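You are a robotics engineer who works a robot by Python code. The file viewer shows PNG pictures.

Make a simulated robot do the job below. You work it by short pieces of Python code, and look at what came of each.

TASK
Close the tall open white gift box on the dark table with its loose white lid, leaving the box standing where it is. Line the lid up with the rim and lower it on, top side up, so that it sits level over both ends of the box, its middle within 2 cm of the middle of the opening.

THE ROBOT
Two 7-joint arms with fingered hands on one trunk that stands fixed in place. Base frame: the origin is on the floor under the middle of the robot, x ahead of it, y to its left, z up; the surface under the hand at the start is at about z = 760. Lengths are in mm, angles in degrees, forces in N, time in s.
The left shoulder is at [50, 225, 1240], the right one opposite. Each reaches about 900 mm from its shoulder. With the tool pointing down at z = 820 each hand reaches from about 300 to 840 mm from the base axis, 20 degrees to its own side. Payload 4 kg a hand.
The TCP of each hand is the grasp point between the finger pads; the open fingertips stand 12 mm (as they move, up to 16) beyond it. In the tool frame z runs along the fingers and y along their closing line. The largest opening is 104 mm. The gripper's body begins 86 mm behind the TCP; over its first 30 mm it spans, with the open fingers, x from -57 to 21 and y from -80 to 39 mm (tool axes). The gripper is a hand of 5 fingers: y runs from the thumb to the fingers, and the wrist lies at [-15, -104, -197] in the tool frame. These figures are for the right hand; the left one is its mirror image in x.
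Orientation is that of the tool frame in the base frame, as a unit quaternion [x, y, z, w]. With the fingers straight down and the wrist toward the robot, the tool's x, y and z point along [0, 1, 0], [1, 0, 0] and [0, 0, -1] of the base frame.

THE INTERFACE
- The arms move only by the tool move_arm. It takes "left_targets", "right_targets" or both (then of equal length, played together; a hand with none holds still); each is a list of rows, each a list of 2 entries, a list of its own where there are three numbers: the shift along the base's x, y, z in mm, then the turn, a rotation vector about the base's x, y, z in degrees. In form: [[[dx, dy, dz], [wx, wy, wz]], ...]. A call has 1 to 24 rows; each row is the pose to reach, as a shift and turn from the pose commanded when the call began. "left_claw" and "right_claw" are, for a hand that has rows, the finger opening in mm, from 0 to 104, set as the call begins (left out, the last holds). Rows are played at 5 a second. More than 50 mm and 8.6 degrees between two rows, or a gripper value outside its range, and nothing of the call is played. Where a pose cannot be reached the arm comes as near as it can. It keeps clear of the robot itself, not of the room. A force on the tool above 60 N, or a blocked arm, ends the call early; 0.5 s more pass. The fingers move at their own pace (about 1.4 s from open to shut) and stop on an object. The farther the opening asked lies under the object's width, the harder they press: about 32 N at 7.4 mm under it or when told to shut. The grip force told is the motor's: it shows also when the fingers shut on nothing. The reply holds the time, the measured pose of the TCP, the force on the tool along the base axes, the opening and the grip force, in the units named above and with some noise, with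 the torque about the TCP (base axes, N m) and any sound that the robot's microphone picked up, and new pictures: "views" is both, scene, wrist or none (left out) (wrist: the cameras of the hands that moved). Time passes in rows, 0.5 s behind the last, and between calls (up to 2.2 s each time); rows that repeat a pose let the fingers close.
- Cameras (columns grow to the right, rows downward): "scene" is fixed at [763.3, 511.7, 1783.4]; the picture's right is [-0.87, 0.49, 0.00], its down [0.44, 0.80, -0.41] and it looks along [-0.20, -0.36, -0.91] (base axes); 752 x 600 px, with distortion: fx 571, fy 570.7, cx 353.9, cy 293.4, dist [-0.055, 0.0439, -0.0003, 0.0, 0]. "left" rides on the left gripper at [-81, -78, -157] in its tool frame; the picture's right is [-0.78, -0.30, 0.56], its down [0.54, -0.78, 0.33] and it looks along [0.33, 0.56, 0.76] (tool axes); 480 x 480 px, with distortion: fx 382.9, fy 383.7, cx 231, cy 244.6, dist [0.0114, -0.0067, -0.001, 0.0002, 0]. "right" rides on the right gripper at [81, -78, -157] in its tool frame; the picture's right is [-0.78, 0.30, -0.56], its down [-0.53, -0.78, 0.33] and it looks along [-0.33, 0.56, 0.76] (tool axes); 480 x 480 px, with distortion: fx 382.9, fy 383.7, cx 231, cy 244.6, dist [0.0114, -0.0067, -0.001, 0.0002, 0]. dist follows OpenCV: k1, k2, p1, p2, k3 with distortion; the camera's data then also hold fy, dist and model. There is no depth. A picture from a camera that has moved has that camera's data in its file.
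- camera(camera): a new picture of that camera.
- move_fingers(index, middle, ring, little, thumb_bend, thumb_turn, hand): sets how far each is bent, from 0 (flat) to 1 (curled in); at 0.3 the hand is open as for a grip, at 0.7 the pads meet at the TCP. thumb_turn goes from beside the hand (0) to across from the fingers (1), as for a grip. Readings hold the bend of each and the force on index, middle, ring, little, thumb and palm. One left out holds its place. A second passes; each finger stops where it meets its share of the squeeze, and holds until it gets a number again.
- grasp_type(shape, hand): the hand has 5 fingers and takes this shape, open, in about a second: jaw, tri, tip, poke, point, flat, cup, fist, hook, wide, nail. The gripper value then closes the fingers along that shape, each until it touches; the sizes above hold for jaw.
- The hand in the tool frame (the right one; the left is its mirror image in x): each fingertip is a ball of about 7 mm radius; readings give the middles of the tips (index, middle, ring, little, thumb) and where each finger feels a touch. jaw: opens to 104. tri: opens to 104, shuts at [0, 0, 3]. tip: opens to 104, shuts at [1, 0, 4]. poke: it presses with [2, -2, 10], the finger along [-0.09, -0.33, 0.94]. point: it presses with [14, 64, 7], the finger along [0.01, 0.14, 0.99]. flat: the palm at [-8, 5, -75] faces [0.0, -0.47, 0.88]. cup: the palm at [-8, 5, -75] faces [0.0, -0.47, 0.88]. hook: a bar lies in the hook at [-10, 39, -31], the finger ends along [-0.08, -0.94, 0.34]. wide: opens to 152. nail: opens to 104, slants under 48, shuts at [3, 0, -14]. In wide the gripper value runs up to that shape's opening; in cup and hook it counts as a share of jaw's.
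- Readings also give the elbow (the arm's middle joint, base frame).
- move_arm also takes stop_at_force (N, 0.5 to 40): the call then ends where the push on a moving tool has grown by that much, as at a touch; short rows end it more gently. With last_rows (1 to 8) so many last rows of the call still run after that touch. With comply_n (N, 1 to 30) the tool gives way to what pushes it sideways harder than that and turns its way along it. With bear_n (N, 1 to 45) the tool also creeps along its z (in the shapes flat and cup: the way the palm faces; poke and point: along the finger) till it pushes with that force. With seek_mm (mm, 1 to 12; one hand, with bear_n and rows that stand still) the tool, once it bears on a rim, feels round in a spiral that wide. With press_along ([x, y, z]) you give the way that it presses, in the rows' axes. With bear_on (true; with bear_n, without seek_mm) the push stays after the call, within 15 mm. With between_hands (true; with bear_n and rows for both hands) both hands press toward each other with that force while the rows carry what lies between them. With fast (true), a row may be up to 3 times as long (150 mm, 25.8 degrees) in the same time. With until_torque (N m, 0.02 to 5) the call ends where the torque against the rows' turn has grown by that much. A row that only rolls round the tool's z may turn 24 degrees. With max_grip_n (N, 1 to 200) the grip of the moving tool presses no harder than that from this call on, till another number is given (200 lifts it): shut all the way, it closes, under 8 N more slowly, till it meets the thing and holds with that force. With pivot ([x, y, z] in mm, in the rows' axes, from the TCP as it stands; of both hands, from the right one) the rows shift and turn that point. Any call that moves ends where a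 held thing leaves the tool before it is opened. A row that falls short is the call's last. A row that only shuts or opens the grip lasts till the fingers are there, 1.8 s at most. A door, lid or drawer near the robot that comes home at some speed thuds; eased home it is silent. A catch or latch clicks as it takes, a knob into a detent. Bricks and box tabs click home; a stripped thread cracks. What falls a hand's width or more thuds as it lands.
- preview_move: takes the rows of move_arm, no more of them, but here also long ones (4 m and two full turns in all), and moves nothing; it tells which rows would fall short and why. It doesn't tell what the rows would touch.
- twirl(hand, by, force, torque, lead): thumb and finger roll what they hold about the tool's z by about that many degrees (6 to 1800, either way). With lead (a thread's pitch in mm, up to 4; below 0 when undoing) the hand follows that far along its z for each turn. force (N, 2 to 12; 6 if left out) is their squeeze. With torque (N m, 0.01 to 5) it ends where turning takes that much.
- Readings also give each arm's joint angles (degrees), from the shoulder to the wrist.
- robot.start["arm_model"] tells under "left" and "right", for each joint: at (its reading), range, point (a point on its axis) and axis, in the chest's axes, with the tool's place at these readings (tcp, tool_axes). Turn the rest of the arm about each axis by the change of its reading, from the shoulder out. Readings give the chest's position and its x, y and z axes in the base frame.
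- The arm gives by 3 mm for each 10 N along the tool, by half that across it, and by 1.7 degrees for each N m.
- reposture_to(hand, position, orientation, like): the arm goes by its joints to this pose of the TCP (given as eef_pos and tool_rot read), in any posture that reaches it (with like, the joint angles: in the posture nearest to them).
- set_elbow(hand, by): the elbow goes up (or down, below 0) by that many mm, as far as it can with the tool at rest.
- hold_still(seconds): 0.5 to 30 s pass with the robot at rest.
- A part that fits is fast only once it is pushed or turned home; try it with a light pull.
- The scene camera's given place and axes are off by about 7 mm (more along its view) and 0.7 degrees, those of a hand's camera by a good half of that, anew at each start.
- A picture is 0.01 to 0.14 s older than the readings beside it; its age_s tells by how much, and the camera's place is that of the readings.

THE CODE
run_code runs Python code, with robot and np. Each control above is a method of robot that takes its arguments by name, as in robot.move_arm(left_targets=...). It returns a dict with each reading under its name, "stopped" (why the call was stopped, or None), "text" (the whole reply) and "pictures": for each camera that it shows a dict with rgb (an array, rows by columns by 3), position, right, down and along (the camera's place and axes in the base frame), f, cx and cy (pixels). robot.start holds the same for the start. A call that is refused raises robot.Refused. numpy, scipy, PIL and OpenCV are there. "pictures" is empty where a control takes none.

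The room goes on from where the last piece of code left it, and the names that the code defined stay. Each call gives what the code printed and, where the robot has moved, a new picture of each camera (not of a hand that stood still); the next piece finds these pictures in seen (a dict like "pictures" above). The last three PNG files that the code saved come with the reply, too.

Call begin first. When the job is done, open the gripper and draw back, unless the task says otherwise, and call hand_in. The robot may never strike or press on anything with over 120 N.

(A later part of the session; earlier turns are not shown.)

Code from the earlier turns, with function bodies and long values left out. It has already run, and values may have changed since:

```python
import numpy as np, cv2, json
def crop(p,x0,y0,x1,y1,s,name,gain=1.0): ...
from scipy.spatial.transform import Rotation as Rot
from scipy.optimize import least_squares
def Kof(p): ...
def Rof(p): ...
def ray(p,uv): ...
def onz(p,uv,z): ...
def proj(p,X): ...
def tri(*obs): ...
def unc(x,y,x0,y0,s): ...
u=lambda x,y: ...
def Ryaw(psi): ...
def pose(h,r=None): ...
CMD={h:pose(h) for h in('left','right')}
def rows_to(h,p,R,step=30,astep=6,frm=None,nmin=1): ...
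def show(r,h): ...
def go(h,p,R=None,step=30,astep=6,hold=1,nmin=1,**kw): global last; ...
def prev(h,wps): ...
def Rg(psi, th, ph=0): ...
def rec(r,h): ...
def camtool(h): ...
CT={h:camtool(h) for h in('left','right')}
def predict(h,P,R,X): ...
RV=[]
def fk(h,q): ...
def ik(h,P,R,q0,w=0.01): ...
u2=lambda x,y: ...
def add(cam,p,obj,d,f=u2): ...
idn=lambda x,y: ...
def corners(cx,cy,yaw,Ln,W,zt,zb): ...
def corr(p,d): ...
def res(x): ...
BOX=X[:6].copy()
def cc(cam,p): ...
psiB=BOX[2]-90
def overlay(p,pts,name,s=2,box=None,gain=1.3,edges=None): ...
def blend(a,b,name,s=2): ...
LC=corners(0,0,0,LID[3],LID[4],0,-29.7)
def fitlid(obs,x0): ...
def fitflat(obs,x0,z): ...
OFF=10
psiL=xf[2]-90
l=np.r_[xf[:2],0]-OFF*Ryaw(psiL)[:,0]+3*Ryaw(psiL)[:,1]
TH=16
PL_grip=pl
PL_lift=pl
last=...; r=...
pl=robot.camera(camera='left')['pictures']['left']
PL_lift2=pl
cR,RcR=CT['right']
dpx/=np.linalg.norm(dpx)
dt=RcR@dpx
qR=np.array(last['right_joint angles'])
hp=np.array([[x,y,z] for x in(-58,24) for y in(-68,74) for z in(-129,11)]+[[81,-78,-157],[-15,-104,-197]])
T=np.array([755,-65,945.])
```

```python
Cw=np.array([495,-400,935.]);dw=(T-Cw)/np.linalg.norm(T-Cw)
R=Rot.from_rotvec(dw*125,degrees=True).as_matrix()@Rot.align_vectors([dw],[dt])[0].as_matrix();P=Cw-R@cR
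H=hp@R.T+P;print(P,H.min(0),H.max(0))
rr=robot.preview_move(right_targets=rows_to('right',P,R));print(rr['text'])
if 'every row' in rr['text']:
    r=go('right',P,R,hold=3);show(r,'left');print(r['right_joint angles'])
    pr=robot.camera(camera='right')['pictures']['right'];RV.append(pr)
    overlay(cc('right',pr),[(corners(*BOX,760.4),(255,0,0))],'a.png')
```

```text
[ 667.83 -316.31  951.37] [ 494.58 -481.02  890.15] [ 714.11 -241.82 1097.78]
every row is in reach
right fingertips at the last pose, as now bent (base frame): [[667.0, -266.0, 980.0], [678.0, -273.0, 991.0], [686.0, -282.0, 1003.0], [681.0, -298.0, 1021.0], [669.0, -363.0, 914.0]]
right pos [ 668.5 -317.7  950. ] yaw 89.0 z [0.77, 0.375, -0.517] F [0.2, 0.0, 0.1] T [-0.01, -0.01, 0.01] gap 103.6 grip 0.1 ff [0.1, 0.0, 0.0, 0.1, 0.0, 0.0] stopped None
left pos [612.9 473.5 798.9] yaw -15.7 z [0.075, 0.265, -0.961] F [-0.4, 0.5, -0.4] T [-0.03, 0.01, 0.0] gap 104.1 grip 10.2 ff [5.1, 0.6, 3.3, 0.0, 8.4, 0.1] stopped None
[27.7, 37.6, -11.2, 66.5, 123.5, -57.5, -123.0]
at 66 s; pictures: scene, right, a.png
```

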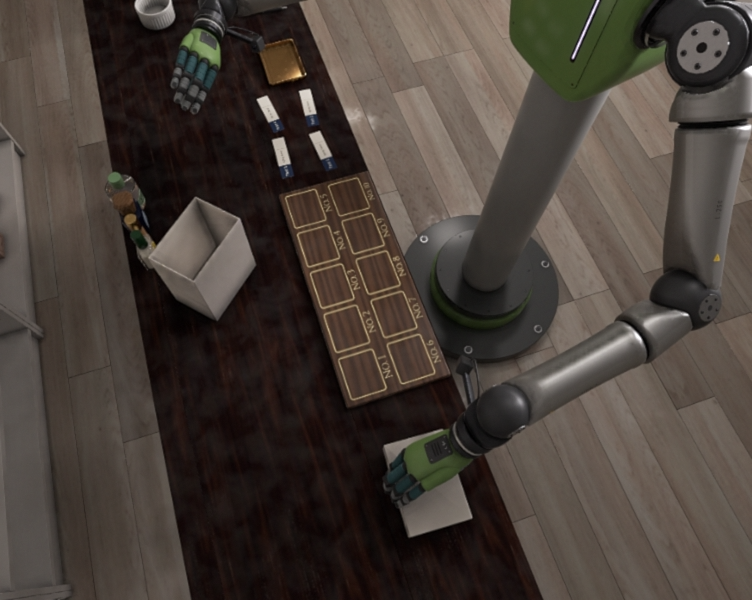

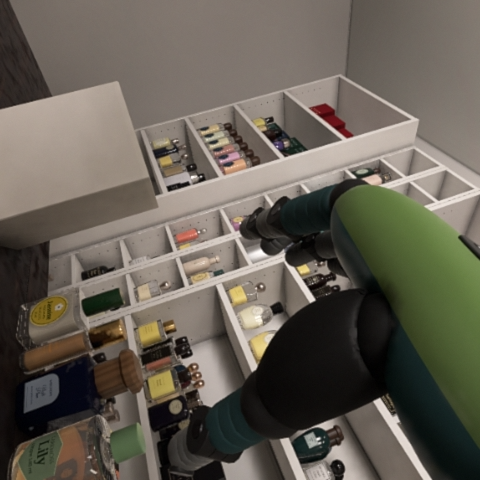

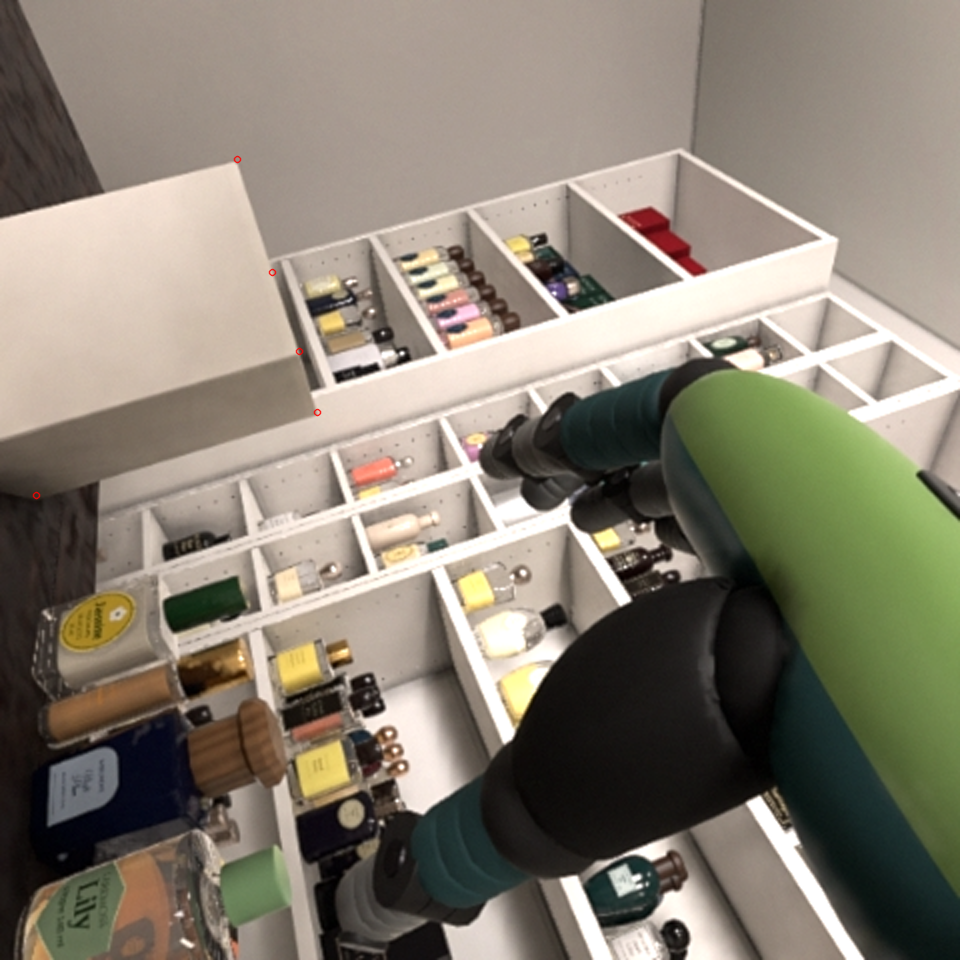

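```python
r=go('left',l+[0,0,1010],Rg(psiL,TH),step=20,hold=1);print(r['left_touch'])
assert r['left_finger forces'][4]>4
c=np.r_[BOX[:2],0]-OFF*Ryaw(psiB)[:,0]
prev('left',[([680,200,1010],Rg(-40,TH)),(c+[0,0,1010],Rg(psiB,TH)),(c+[0,0,925],Rg(psiB,TH))])
r=go('left',[680,200,1010],Rg(-40,TH),step=22,hold=2);print(r['left_touch'],r['left_joint angles'])
prev('left',[(c+[0,0,1010],Rg(psiB,TH)),(c+[0,0,925],Rg(psiB,TH))])
pl=robot.camera(camera='left')['pictures']['left']
blend(PL_lift2,pl,'a.png')
```

```text
left pos [ 611.1  473.9 1011.1] yaw -15.7 z [0.075, 0.265, -0.961] F [0.0, -0.5, 0.0] T [0.0, -0.01, 0.0] gap 104.1 grip 10.1 ff [5.0, 0.8, 3.2, 0.0, 8.2, 0.1] stopped None
[[-6.9, 52.7, -8.1], [11.2, 51.7, 3.7], [27.3, 52.4, 0.7], None, [-1.0, -54.1, -4.0]]
every row is in reach
left fingertips at the last pose, as now bent (base frame): [[788.0, -105.0, 921.0], [802.0, -95.0, 924.0], [813.0, -85.0, 931.0], [821.0, -79.0, 954.0], [728.0, 1.0, 924.0]]
left pos [ 678.7  200.  1010.7] yaw -40.1 z [0.177, 0.211, -0.961] F [0.9, -0.1, -0.5] T [0.03, 0.03, 0.03] gap 103.9 grip 10.5 ff [5.4, 0.7, 3.0, 0.0, 8.3, 0.0] stopped None
[[-6.7, 52.5, -8.2], [11.0, 52.1, 4.6], [26.7, 51.3, 2.1], None, [-0.3, -54.0, -4.5]] [52.5, 27.5, -33.2, 86.0, 42.2, -78.7, -15.6]
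every row is in reach
left fingertips at the last pose, as now bent (base frame): [[788.0, -105.0, 921.0], [802.0, -95.0, 924.0], [813.0, -86.0, 931.0], [821.0, -79.0, 954.0], [729.0, 1.0, 924.0]]
at 72 s; pictures: scene, left, a.png
```

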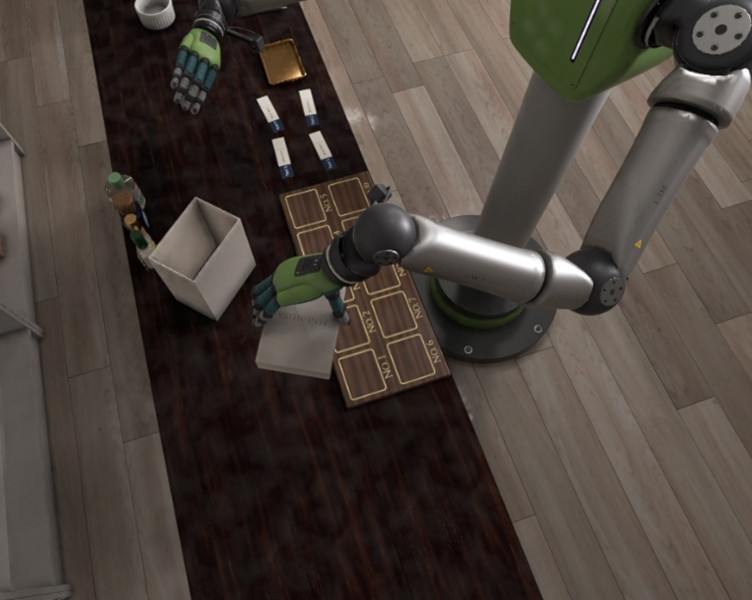

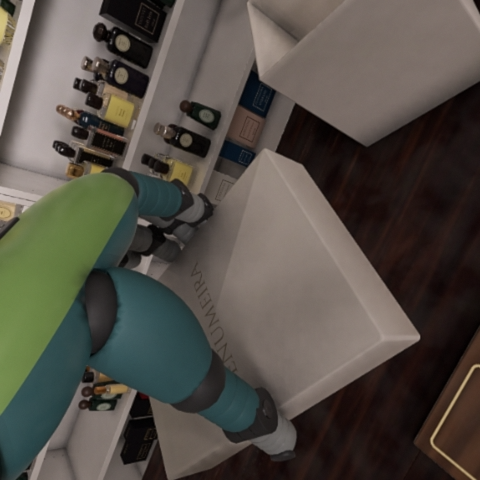

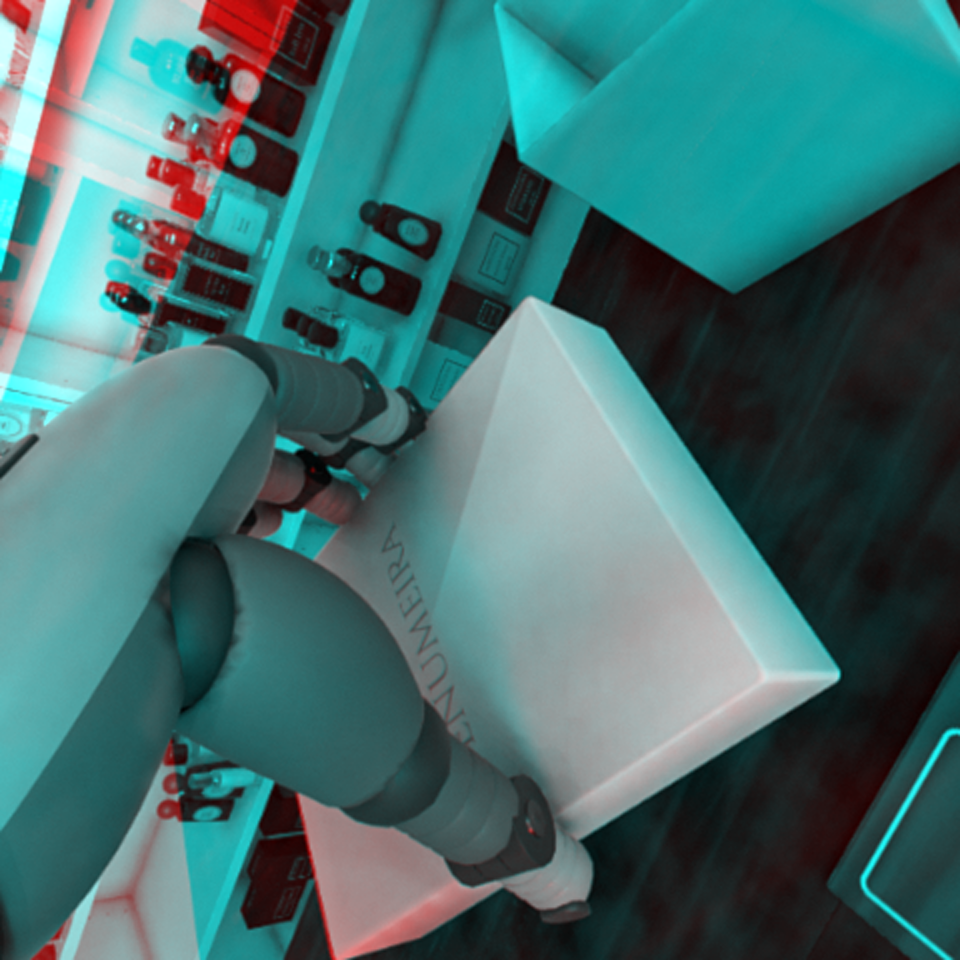

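```python
r=go('left',c+[0,0,1010],Rg(psiB,TH),step=20,hold=1)
r=go('left',c+[0,0,992],Rg(psiB,TH),step=8,hold=3);print(r['left_touch'],r['left_joint angles'])
def snap():
    return {k:robot.camera(camera=k)['pictures'][k] for k in('left','right','scene')}
A=snap()
crop(A['left'],0,0,480,480,2,'a.png',1.4)
crop(A['right'],60,30,260,230,5,'b.png',1.4)
crop(A['scene'],110,150,290,330,5,'c.png',1.4)
```

```text
left pos [ 761.2  -51.1 1010.3] yaw -57.8 z [0.238, 0.147, -0.96] F [-0.5, 0.0, -0.3] T [-0.01, -0.04, 0.02] gap 98.0 grip 10.3 ff [5.3, 0.6, 3.0, 0.0, 8.8, 0.1] stopped None
left pos [761.2 -52.  991.4] yaw -57.9 z [0.236, 0.146, -0.961] F [-0.1, 0.2, 0.0] T [-0.01, 0.02, -0.02] gap 98.0 grip 9.9 ff [5.2, 0.6, 2.9, 0.0, 8.5, 0.0] stopped None
[[-6.6, 53.0, -7.9], [10.6, 52.7, 2.7], [26.8, 50.2, 2.4], None, [-0.6, -54.4, -5.1]] [73.8, -4.3, -53.6, 37.1, 53.5, -57.6, -30.8]
at 77 s; pictures: scene, left, a.png, b.png, c.png
```

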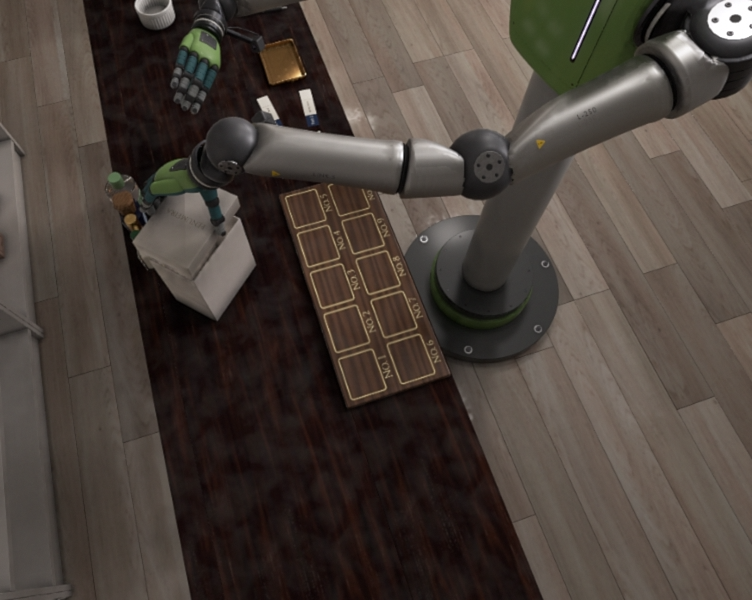

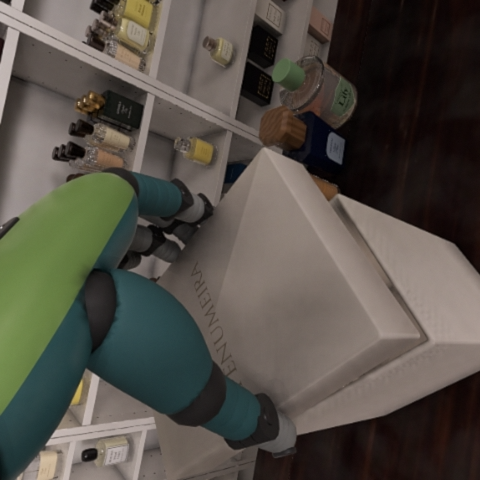

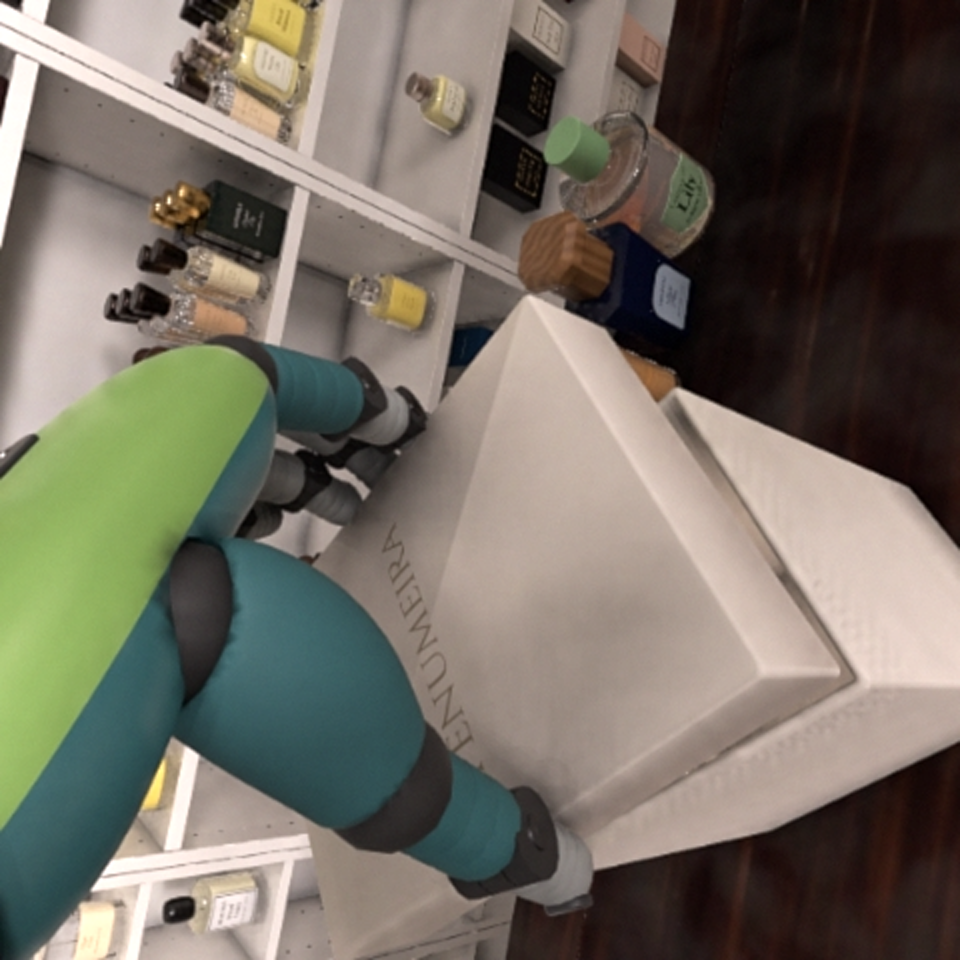

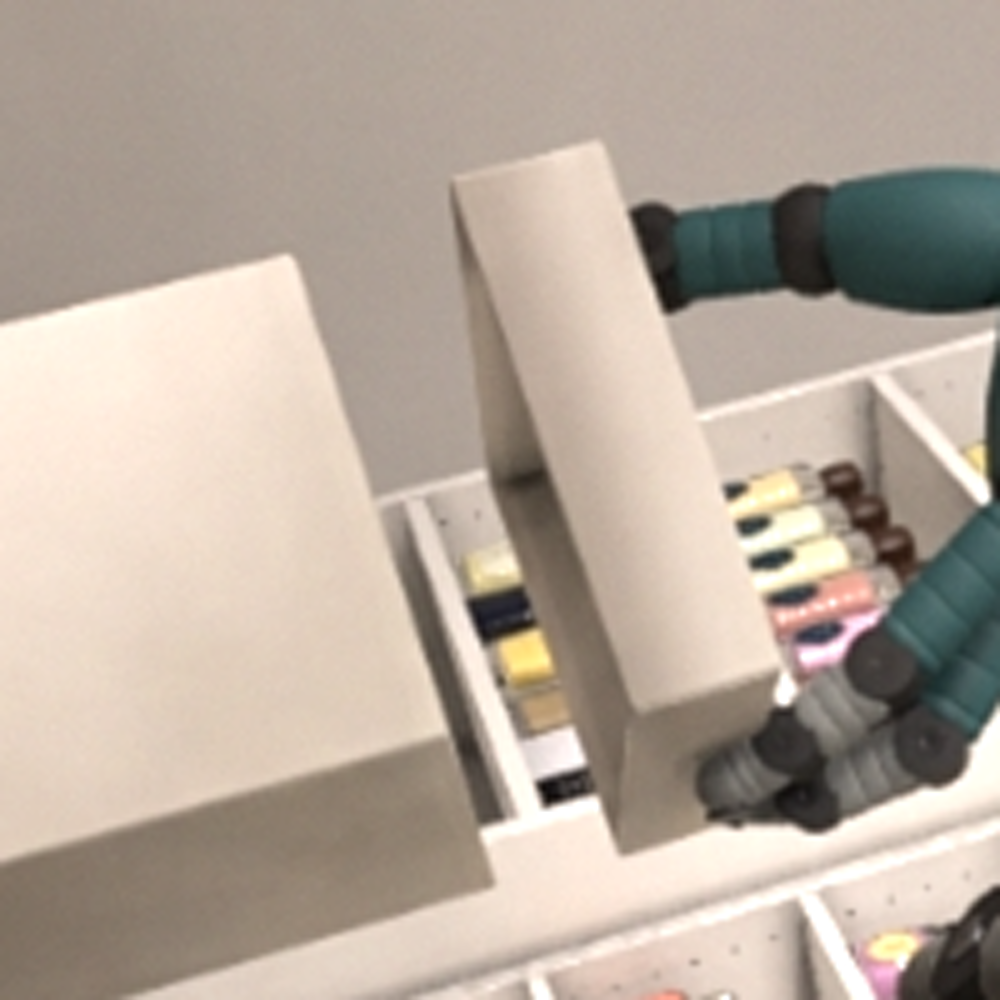

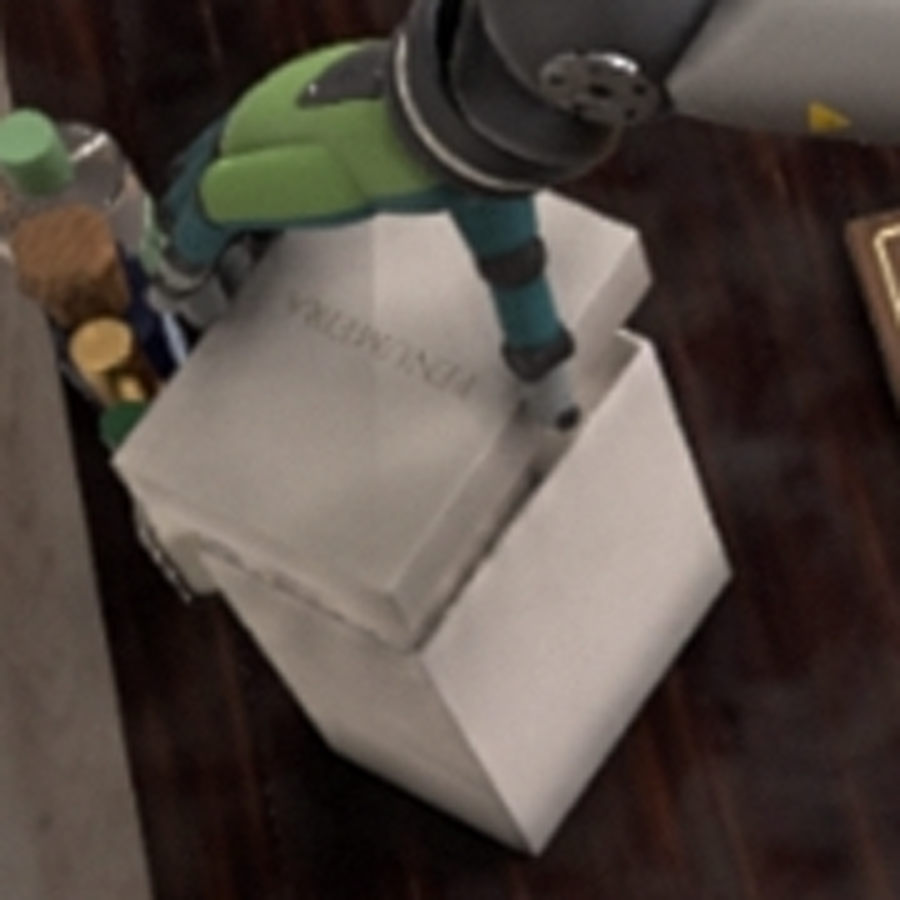

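```python
BC=corners(*BOX,760.4)
fr=lambda x,y:unc(x,y,60,30,5); fs=lambda x,y:unc(x,y,110,150,5)
def joint(A,lidobs,boxobs,x0):
    cams=['left','right','scene'];F={'left':u2,'right':fr,'scene':fs}
    base={k:cc(k,A[k]) for k in cams}
    def f(x):
        Pw=LC@Rot.from_euler('xyz',x[3:6],degrees=True).as_matrix().T+x[:3];out=[]
        for i,k in enumerate(cams):
            p=corr(base[k],x[6+6*i:12+6*i]);sg=1.0 if k=='left' else .5
            for j,v in lidobs.get(k,{}).items(): out+=list((proj(p,Pw[j])[0]-F[k](*v))/sg)
            for j,v in boxobs.get(k,{}).items(): out+=list((proj(p,BC[j])[0]-F[k](*v))/sg)
        out+=list((x[6:].reshape(3,6)/[1.5,1.5,1.5,.2,.2,.2]).ravel());return np.array(out)
    s=least_squares(f,np.r_[x0,np.zeros(18)]);sd=np.sqrt(np.diag(np.linalg.inv(s.jac.T@s.jac)))
    print('lid',s.x[:6],'sd',sd[:6]);print(s.fun[:-18]);print(s.x[6:].reshape(3,6))
    Pw=LC@Rot.from_euler('xyz',s.x[3:6],degrees=True).as_matrix().T+s.x[:3]
    a=np.radians(BOX[2]);M=np.array([[np.cos(a),np.sin(a),0],[-np.sin(a),np.cos(a),0],[0,0,1]])
    print('lid bottom corners in box frame (u,v,dz)\n',(Pw[4:]-np.r_[BOX[:2],BOX[5]])@M.T,'half box',BOX[3:5]/2)
    return s.x[:6]
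lo={'left':{0:(529,294),4:(604,330),1:(762,675),5:(842,675)},'right':{1:(601,139),5:(451,180),0:(779,671),4:(634,712),7:(621,855),6:(494,487)},'scene':{1:(638,232),5:(653,281),2:(390,595),6:(414,645),3:(112,460)}}
bo={'left':{0:(679,388),1:(861,684),4:(906,487),6:(770,829)},'right':{1:(292,254),0:(447,734),3:(495,884)},'scene':{1:(650,342),2:(420,656),5:(732,574),6:(537,857),7:(332,748)}}
xl=joint(A,lo,bo,np.r_[BOX[:2],1000,0,0,32])
```

```text
lid [768.67 -45.97 997.81  -0.88  -0.05  34.31] sd [0.29 0.36 0.37 0.23 0.21 0.15]
[-0.49  0.97 -0.02  0.35  0.74 -0.05 -0.98  0.05 -1.75  0.02  2.65 -0.71  0.34  0.29 -1.46 -0.68  0.14  0.65 -0.82 -0.05  1.27 -1.51 -0.97  0.49
 -0.42  1.33 -1.14 -2.1   0.81  0.51  0.89 -0.05  0.01  0.51  0.38 -0.48  0.41 -0.36 -1.03 -0.01 -1.23 -3.38 -0.55  0.86  0.72  0.48  0.09  1.97
 -0.41  0.31 -0.12  0.06  1.82  0.55]
[[ 0.81  1.54 -0.06 -0.07 -0.23 -0.17]
 [ 1.01 -0.6  -0.13  0.13 -0.11 -0.1 ]
 [-0.76 -0.67 -0.66  0.01  0.04 -0.02]]
lid bottom corners in box frame (u,v,dz)
 [[-73.54 -54.5   33.  ]
 [-77.44  50.41  31.39]
 [ 72.66  55.99  31.51]
 [ 76.55 -48.93  33.12]] half box [69.79 47.73]
at 77 s; pictures: none, as the robot has not moved
```

```python
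def correct(xl,ztop):
    Rl=Rot.from_euler('xyz',xl[3:],degrees=True).as_matrix();dR=Rot.from_euler('z',BOX[2],degrees=True).as_matrix()@Rl.T
    P,R=CMD['left'];return np.r_[BOX[:2],ztop]+dR@(P-xl[:3]),dR@R
P,R=correct(xl,BOX[5]+29.7+7)
prev('left',[(P,R),(P-[0,0,40],R)])
r=go('left',P,R,step=4,astep=1,hold=3,stop_at_force=3);print(r['left_touch'])
A=snap()
crop(A['left'],0,0,480,480,2,'a.png',1.4)
crop(A['right'],60,30,260,230,5,'b.png',1.4)
crop(A['scene'],110,150,290,330,5,'c.png',1.4)
```

```text
every row is in reach
left fingertips at the last pose, as now bent (base frame): [[787.0, -106.0, 922.0], [801.0, -97.0, 926.0], [814.0, -87.0, 933.0], [821.0, -82.0, 955.0], [732.0, 0.0, 927.0]]
left pos [761.7 -52.6 965.5] yaw -60.0 z [0.232, 0.152, -0.961] F [0.1, -0.2, -0.7] T [0.01, 0.01, -0.02] gap 98.4 grip 10.1 ff [4.9, 0.5, 2.9, 0.0, 8.2, 0.1] stopped None
[[-7.4, 51.6, -8.0], [11.3, 51.1, 3.7], [26.7, 50.5, 1.8], None, [0.7, -54.1, -5.5]]
at 79 s; pictures: scene, left, a.png, b.png, c.png
```

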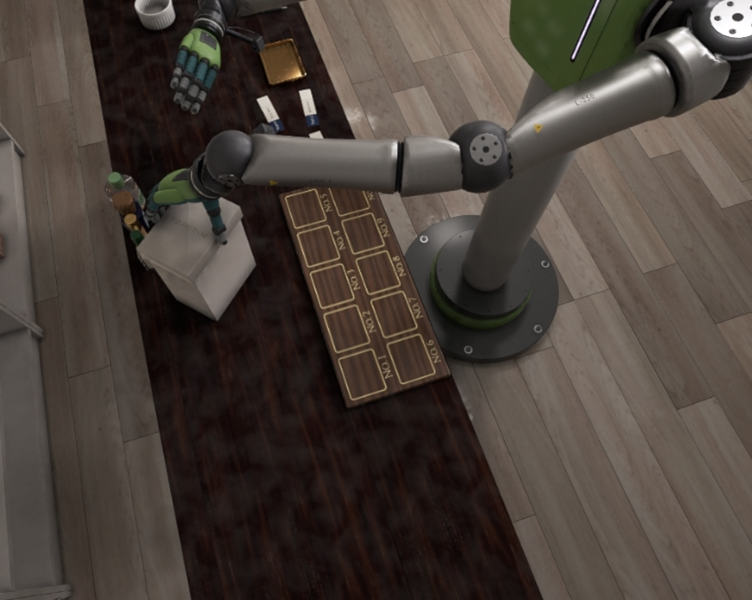

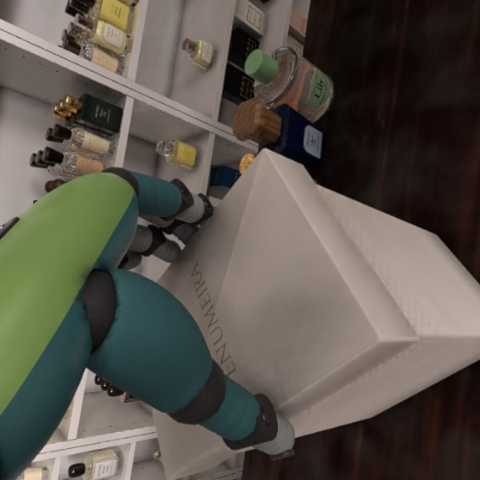

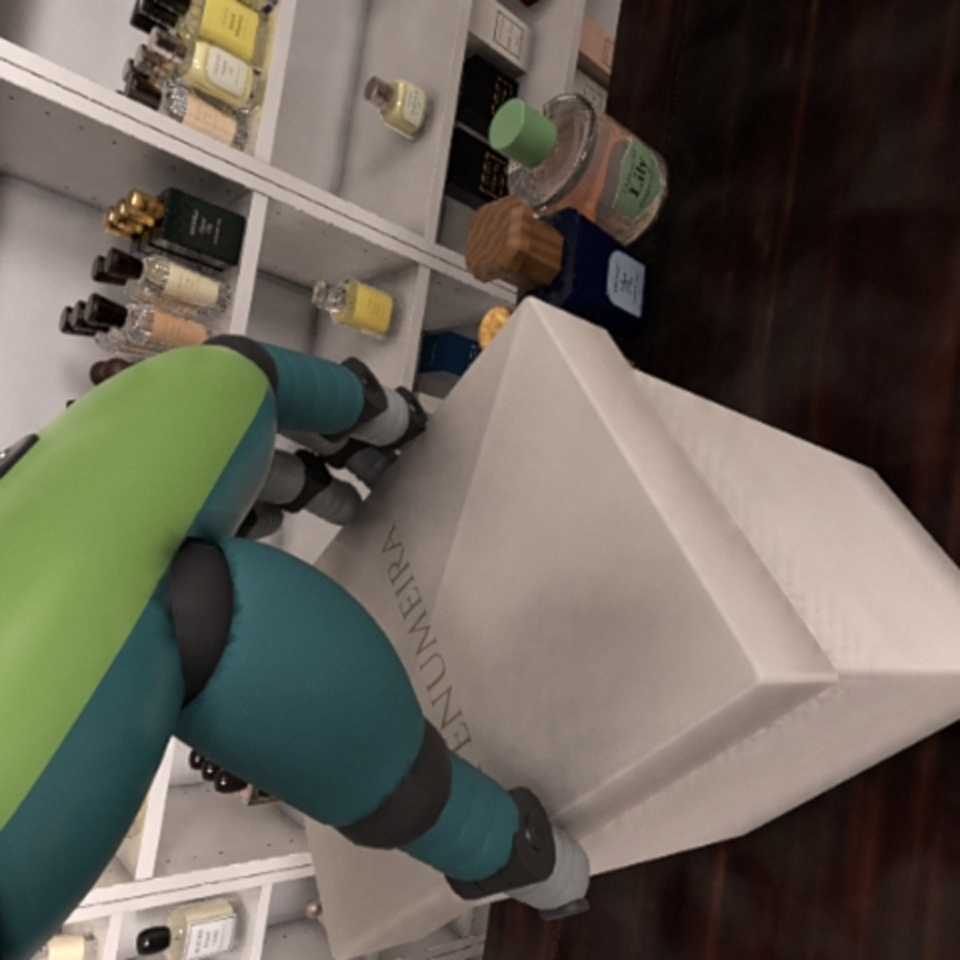

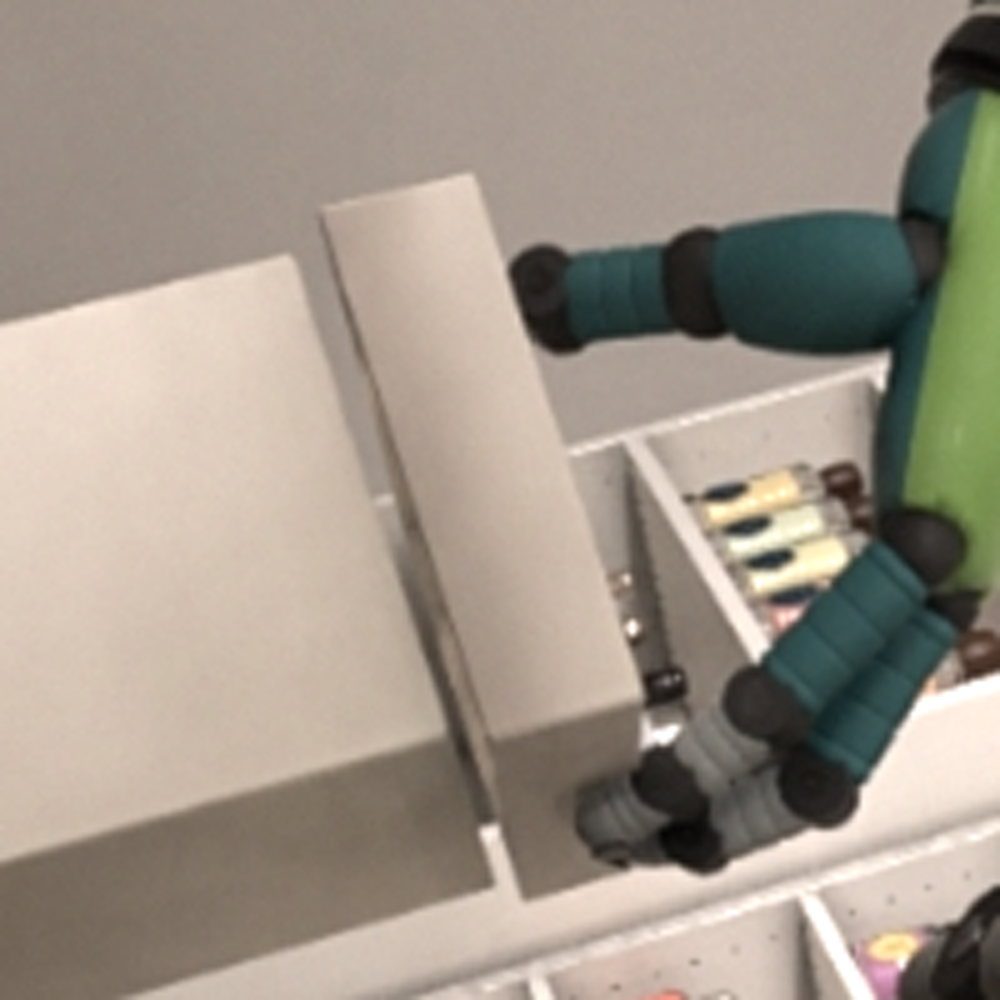

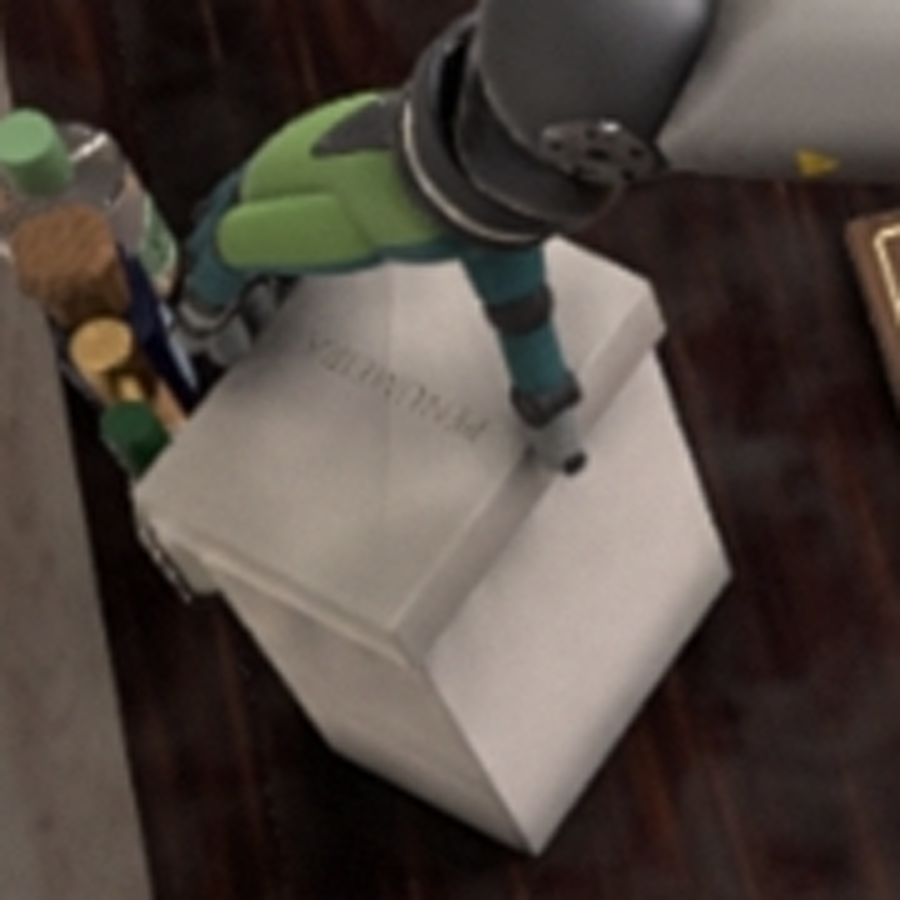

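```python
lo={'left':{0:(528,294),4:(603,330),1:(758,679),5:(838,678)},'right':{1:(472,172),5:(321,210),0:(640,697),4:(495,738),7:(524,900)},'scene':{1:(650,282),5:(666,330),2:(394,634),3:(133,495)}}
bo={'left':{4:(869,466),6:(742,834)},'right':{1:(292,254),0:(447,734),3:(495,884)},'scene':{5:(732,574),6:(537,857),7:(332,748)}}
xl=joint(A,lo,bo,np.r_[BOX[:2],972,0,0,32])
```

```text
lid [770.75 -46.33 972.1    0.37   0.33  31.96] sd [0.39 0.5  0.43 0.24 0.26 0.18]
[-1.18  0.68 -0.31  0.04  1.07 -0.21 -0.06  0.02  0.59  1.09 -0.36 -1.6   0.79  0.26 -0.8  -0.51  1.88 -0.62 -2.18  0.44 -0.34  0.23  0.13  0.47
  0.78 -0.34 -0.28  0.    0.4  -0.28  0.53 -0.56 -1.45 -0.21 -0.93  0.34 -0.28  0.32 -0.09 -0.03  1.91  0.4 ]
[[ 0.77  0.87  0.6   0.05 -0.08 -0.12]
 [ 0.55 -0.7  -0.8   0.04 -0.04  0.06]
 [-0.64 -0.27 -0.72  0.04  0.03 -0.07]]
lid bottom corners in box frame (u,v,dz)
 [[-74.39 -52.22   6.63]
 [-73.97  52.78   7.31]
 [ 76.23  52.18   6.45]
 [ 75.81 -52.82   5.77]] half box [69.79 47.73]
at 79 s; pictures: none, as the robot has not moved
```

```python
P,R=CMD['left']
r=go('left',P+[-0.7,-0.3,-16],R,step=1.5,hold=3,stop_at_force=2.5);print(r['left_touch'],r.get('left_mean force'))
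A=snap()
crop(A['right'],60,30,260,230,5,'b.png',1.4)
crop(A['scene'],110,150,290,330,5,'c.png',1.4)
```

```text
left pos [760.7 -53.1 951.5] yaw -60.0 z [0.232, 0.152, -0.961] F [0.0, -0.2, 0.8] T [0.0, 0.01, 0.0] gap 98.2 grip 10.0 ff [5.1, 0.8, 3.0, 0.1, 8.6, 0.0] stopped None
[[-7.0, 51.9, -7.9], [10.8, 51.5, 3.0], [26.4, 51.2, 1.6], None, [-1.5, -53.2, -5.3]] [-0.23, 0.04, -0.51]
at 82 s; pictures: scene, left, b.png, c.png
```

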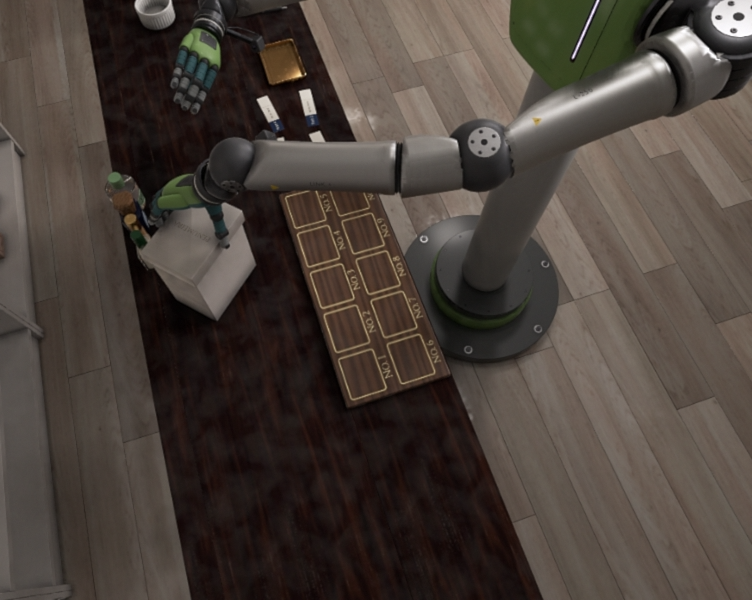

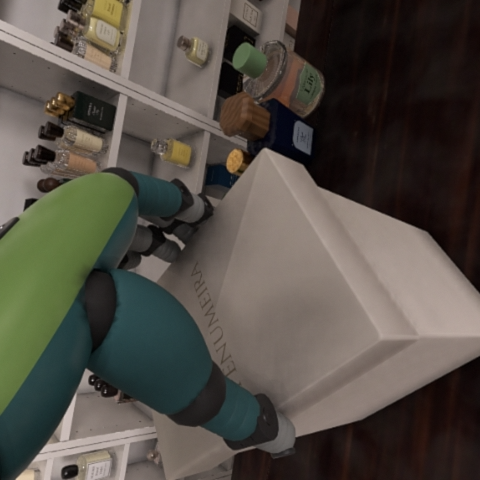

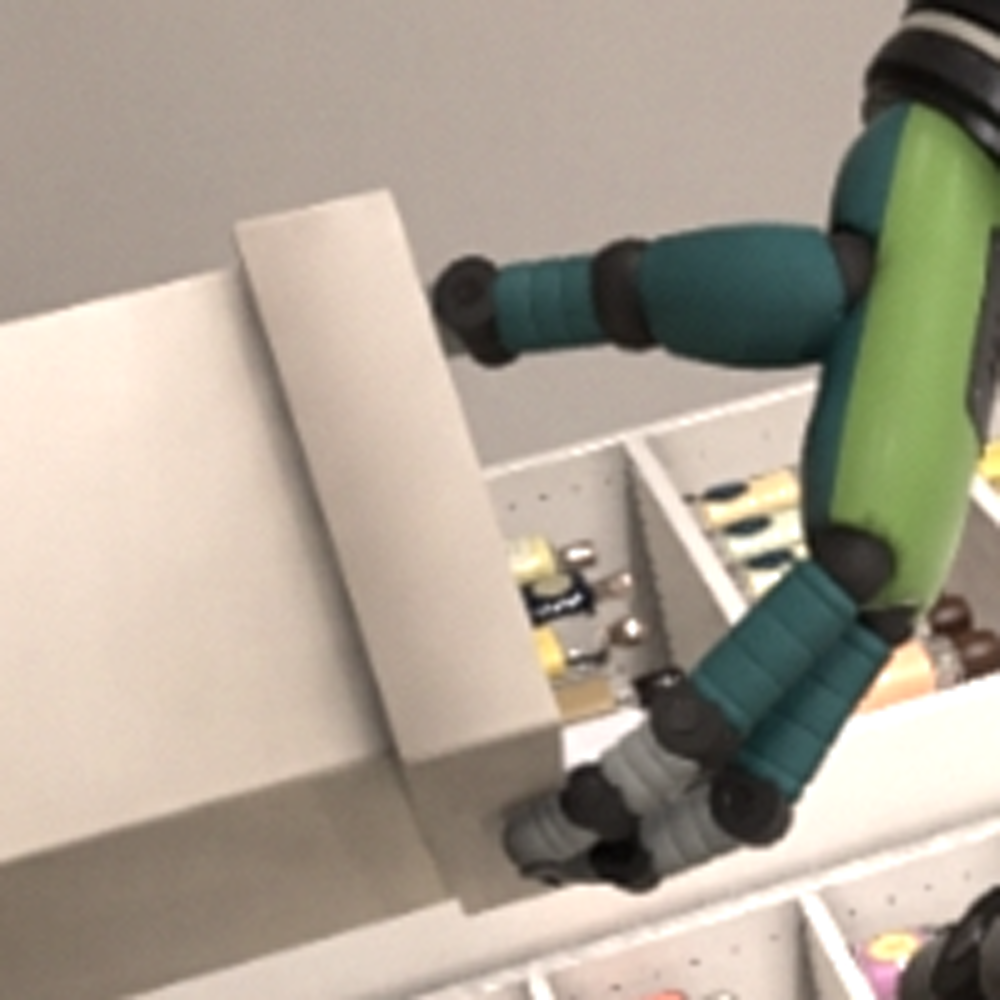

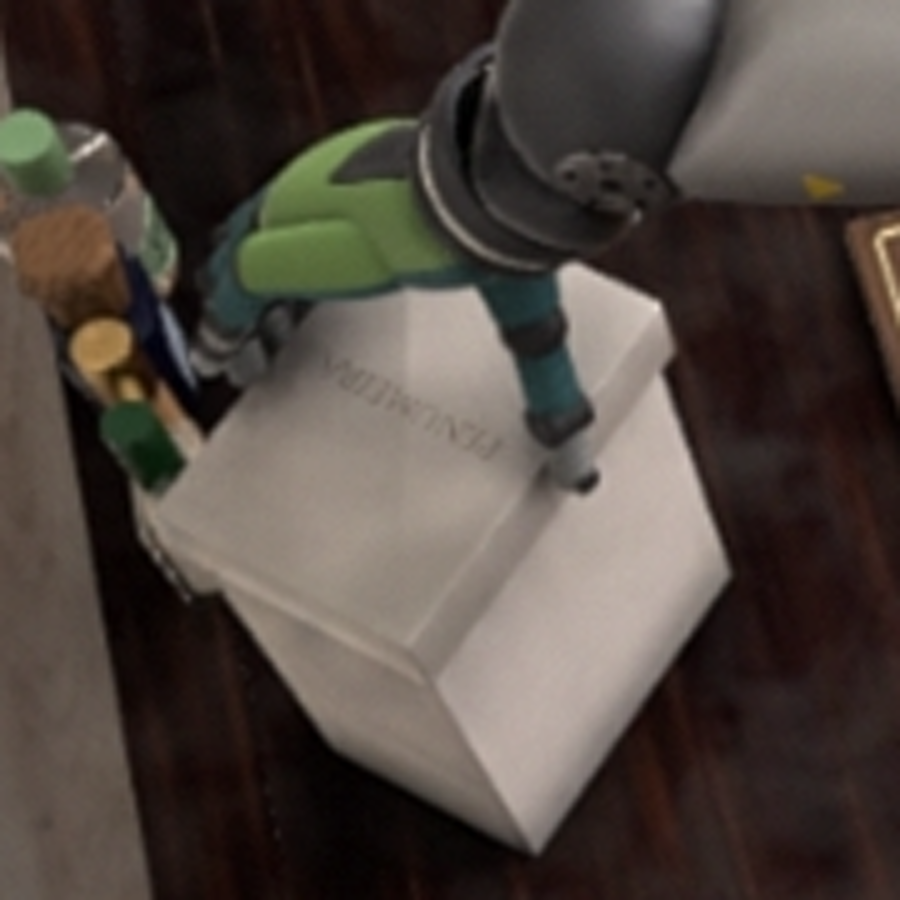

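```python
P,R=CMD['left']
r=go('left',P+[0,0,-23],R,step=1.2,hold=2,stop_at_force=2.5);print(r['left_touch'],r.get('left_mean force'))
r=robot.hold_still(seconds=1);last=r;show(r,'left');print(r['left_mean force'])
A=snap()
crop(A['right'],60,30,260,230,5,'b.png',1.4)
crop(A['scene'],110,150,290,330,5,'c.png',1.4)
```

```text
time: 86.1
left_eef_pos: [760.6, -53.7, 935.5]
left_tool_rot: [0.956, 0.256, 0.133, -0.045]
left_ft_force: [-0.5, -0.3, 0.6]
left_ft_torque: [0.1, 0.02, 0.0]
left_finger_gap: 104.1
left_gripper_force: 10.0
left_shape: wide
left_bend: [0.32, 0.31, 0.33, 0.33, 0.23, 0.98]
left_finger forces: [4.5, 0.9, 3.0, 0.0, 8.5, 0.0]
left_fingertips: [[-6.9, 58.7, 1.7], [11.0, 57.5, 4.4], [28.5, 55.6, 0.9], [43.1, 55.0, -17.4], [-0.2, -62.0, 0.6]]
left_touch: [[-6.1, 51.4, -6.7], [11.4, 52.0, 4.1], [26.7, 50.8, 2.1], -, [-0.1, -53.8, -4.0]]
left_joint angles: [77.3, -5.2, -78.7, 27.8, 79.0, -46.1, -35.5]
left_elbow: [389.3, 175.5, 1169.8]
right_eef_pos: [668.4, -317.9, 949.9]
right_tool_rot: [0.141, 0.859, 0.284, 0.401]
right_ft_force: [-0.6, 0.1, -1.0]
right_ft_torque: [-0.02, 0.01, 0.0]
right_finger_gap: 103.6
right_gripper_force: 0.0
right_shape: jaw
right_bend: [0.3, 0.3, 0.3, 0.3, 0.3, 0.97]
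right_finger forces: [0.1, 0.0, 0.0, 0.1, 0.0, 0.0]
right_fingertips: [[6.0, 57.8, 2.7], [-10.5, 59.6, 4.8], [-27.8, 59.0, 0.7], [-43.7, 57.3, -18.8], [0.0, -58.8, 1.9]]
right_joint angles: [27.7, 37.6, -11.2, 66.4, 123.4, -57.5, -122.9]
right_elbow: [197.0, -435.0, 1004.0]
left joints allow a turn about the tool's z of: [0.0, -80.0]
chest position: [-1.8, -1.4, 1239.3]
chest axes: [[1.0, 0.0, 0.0001], [0.0, 1.0, 0.0], [-0.0001, 0.0, 1.0]]
stopped in row 17 (left hand): the force on the tool changed by as much as was asked; the commanded pose now lies on the row's line, as far along as the tool got
left pos [760.6 -53.7 935.5] yaw -59.9 z [0.231, 0.154, -0.961] F [-0.5, -0.3, 0.6] T [0.1, 0.02, 0.0] gap 104.1 grip 10.0 ff [4.5, 0.9, 3.0, 0.0, 8.5, 0.0] stopped stopped in row 17 (left hand): the force on the tool changed by as much as was asked; the commanded pose now lies on the row's line, as far along as the tool got
[[-6.1, 51.4, -6.7], [11.4, 52.0, 4.1], [26.7, 50.8, 2.1], None, [-0.1, -53.8, -4.0]] None
left pos [760.6 -53.6 935.5] yaw -59.9 z [0.229, 0.155, -0.961] F [-0.6, -0.2, 1.8] T [0.1, 0.03, 0.02] gap 103.2 grip 10.2 ff [4.7, 0.9, 2.8, 0.1, 8.6, 0.1] stopped None
[0.03, 0.06, 1.7]
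at 87 s; pictures: scene, left, b.png, c.png
```

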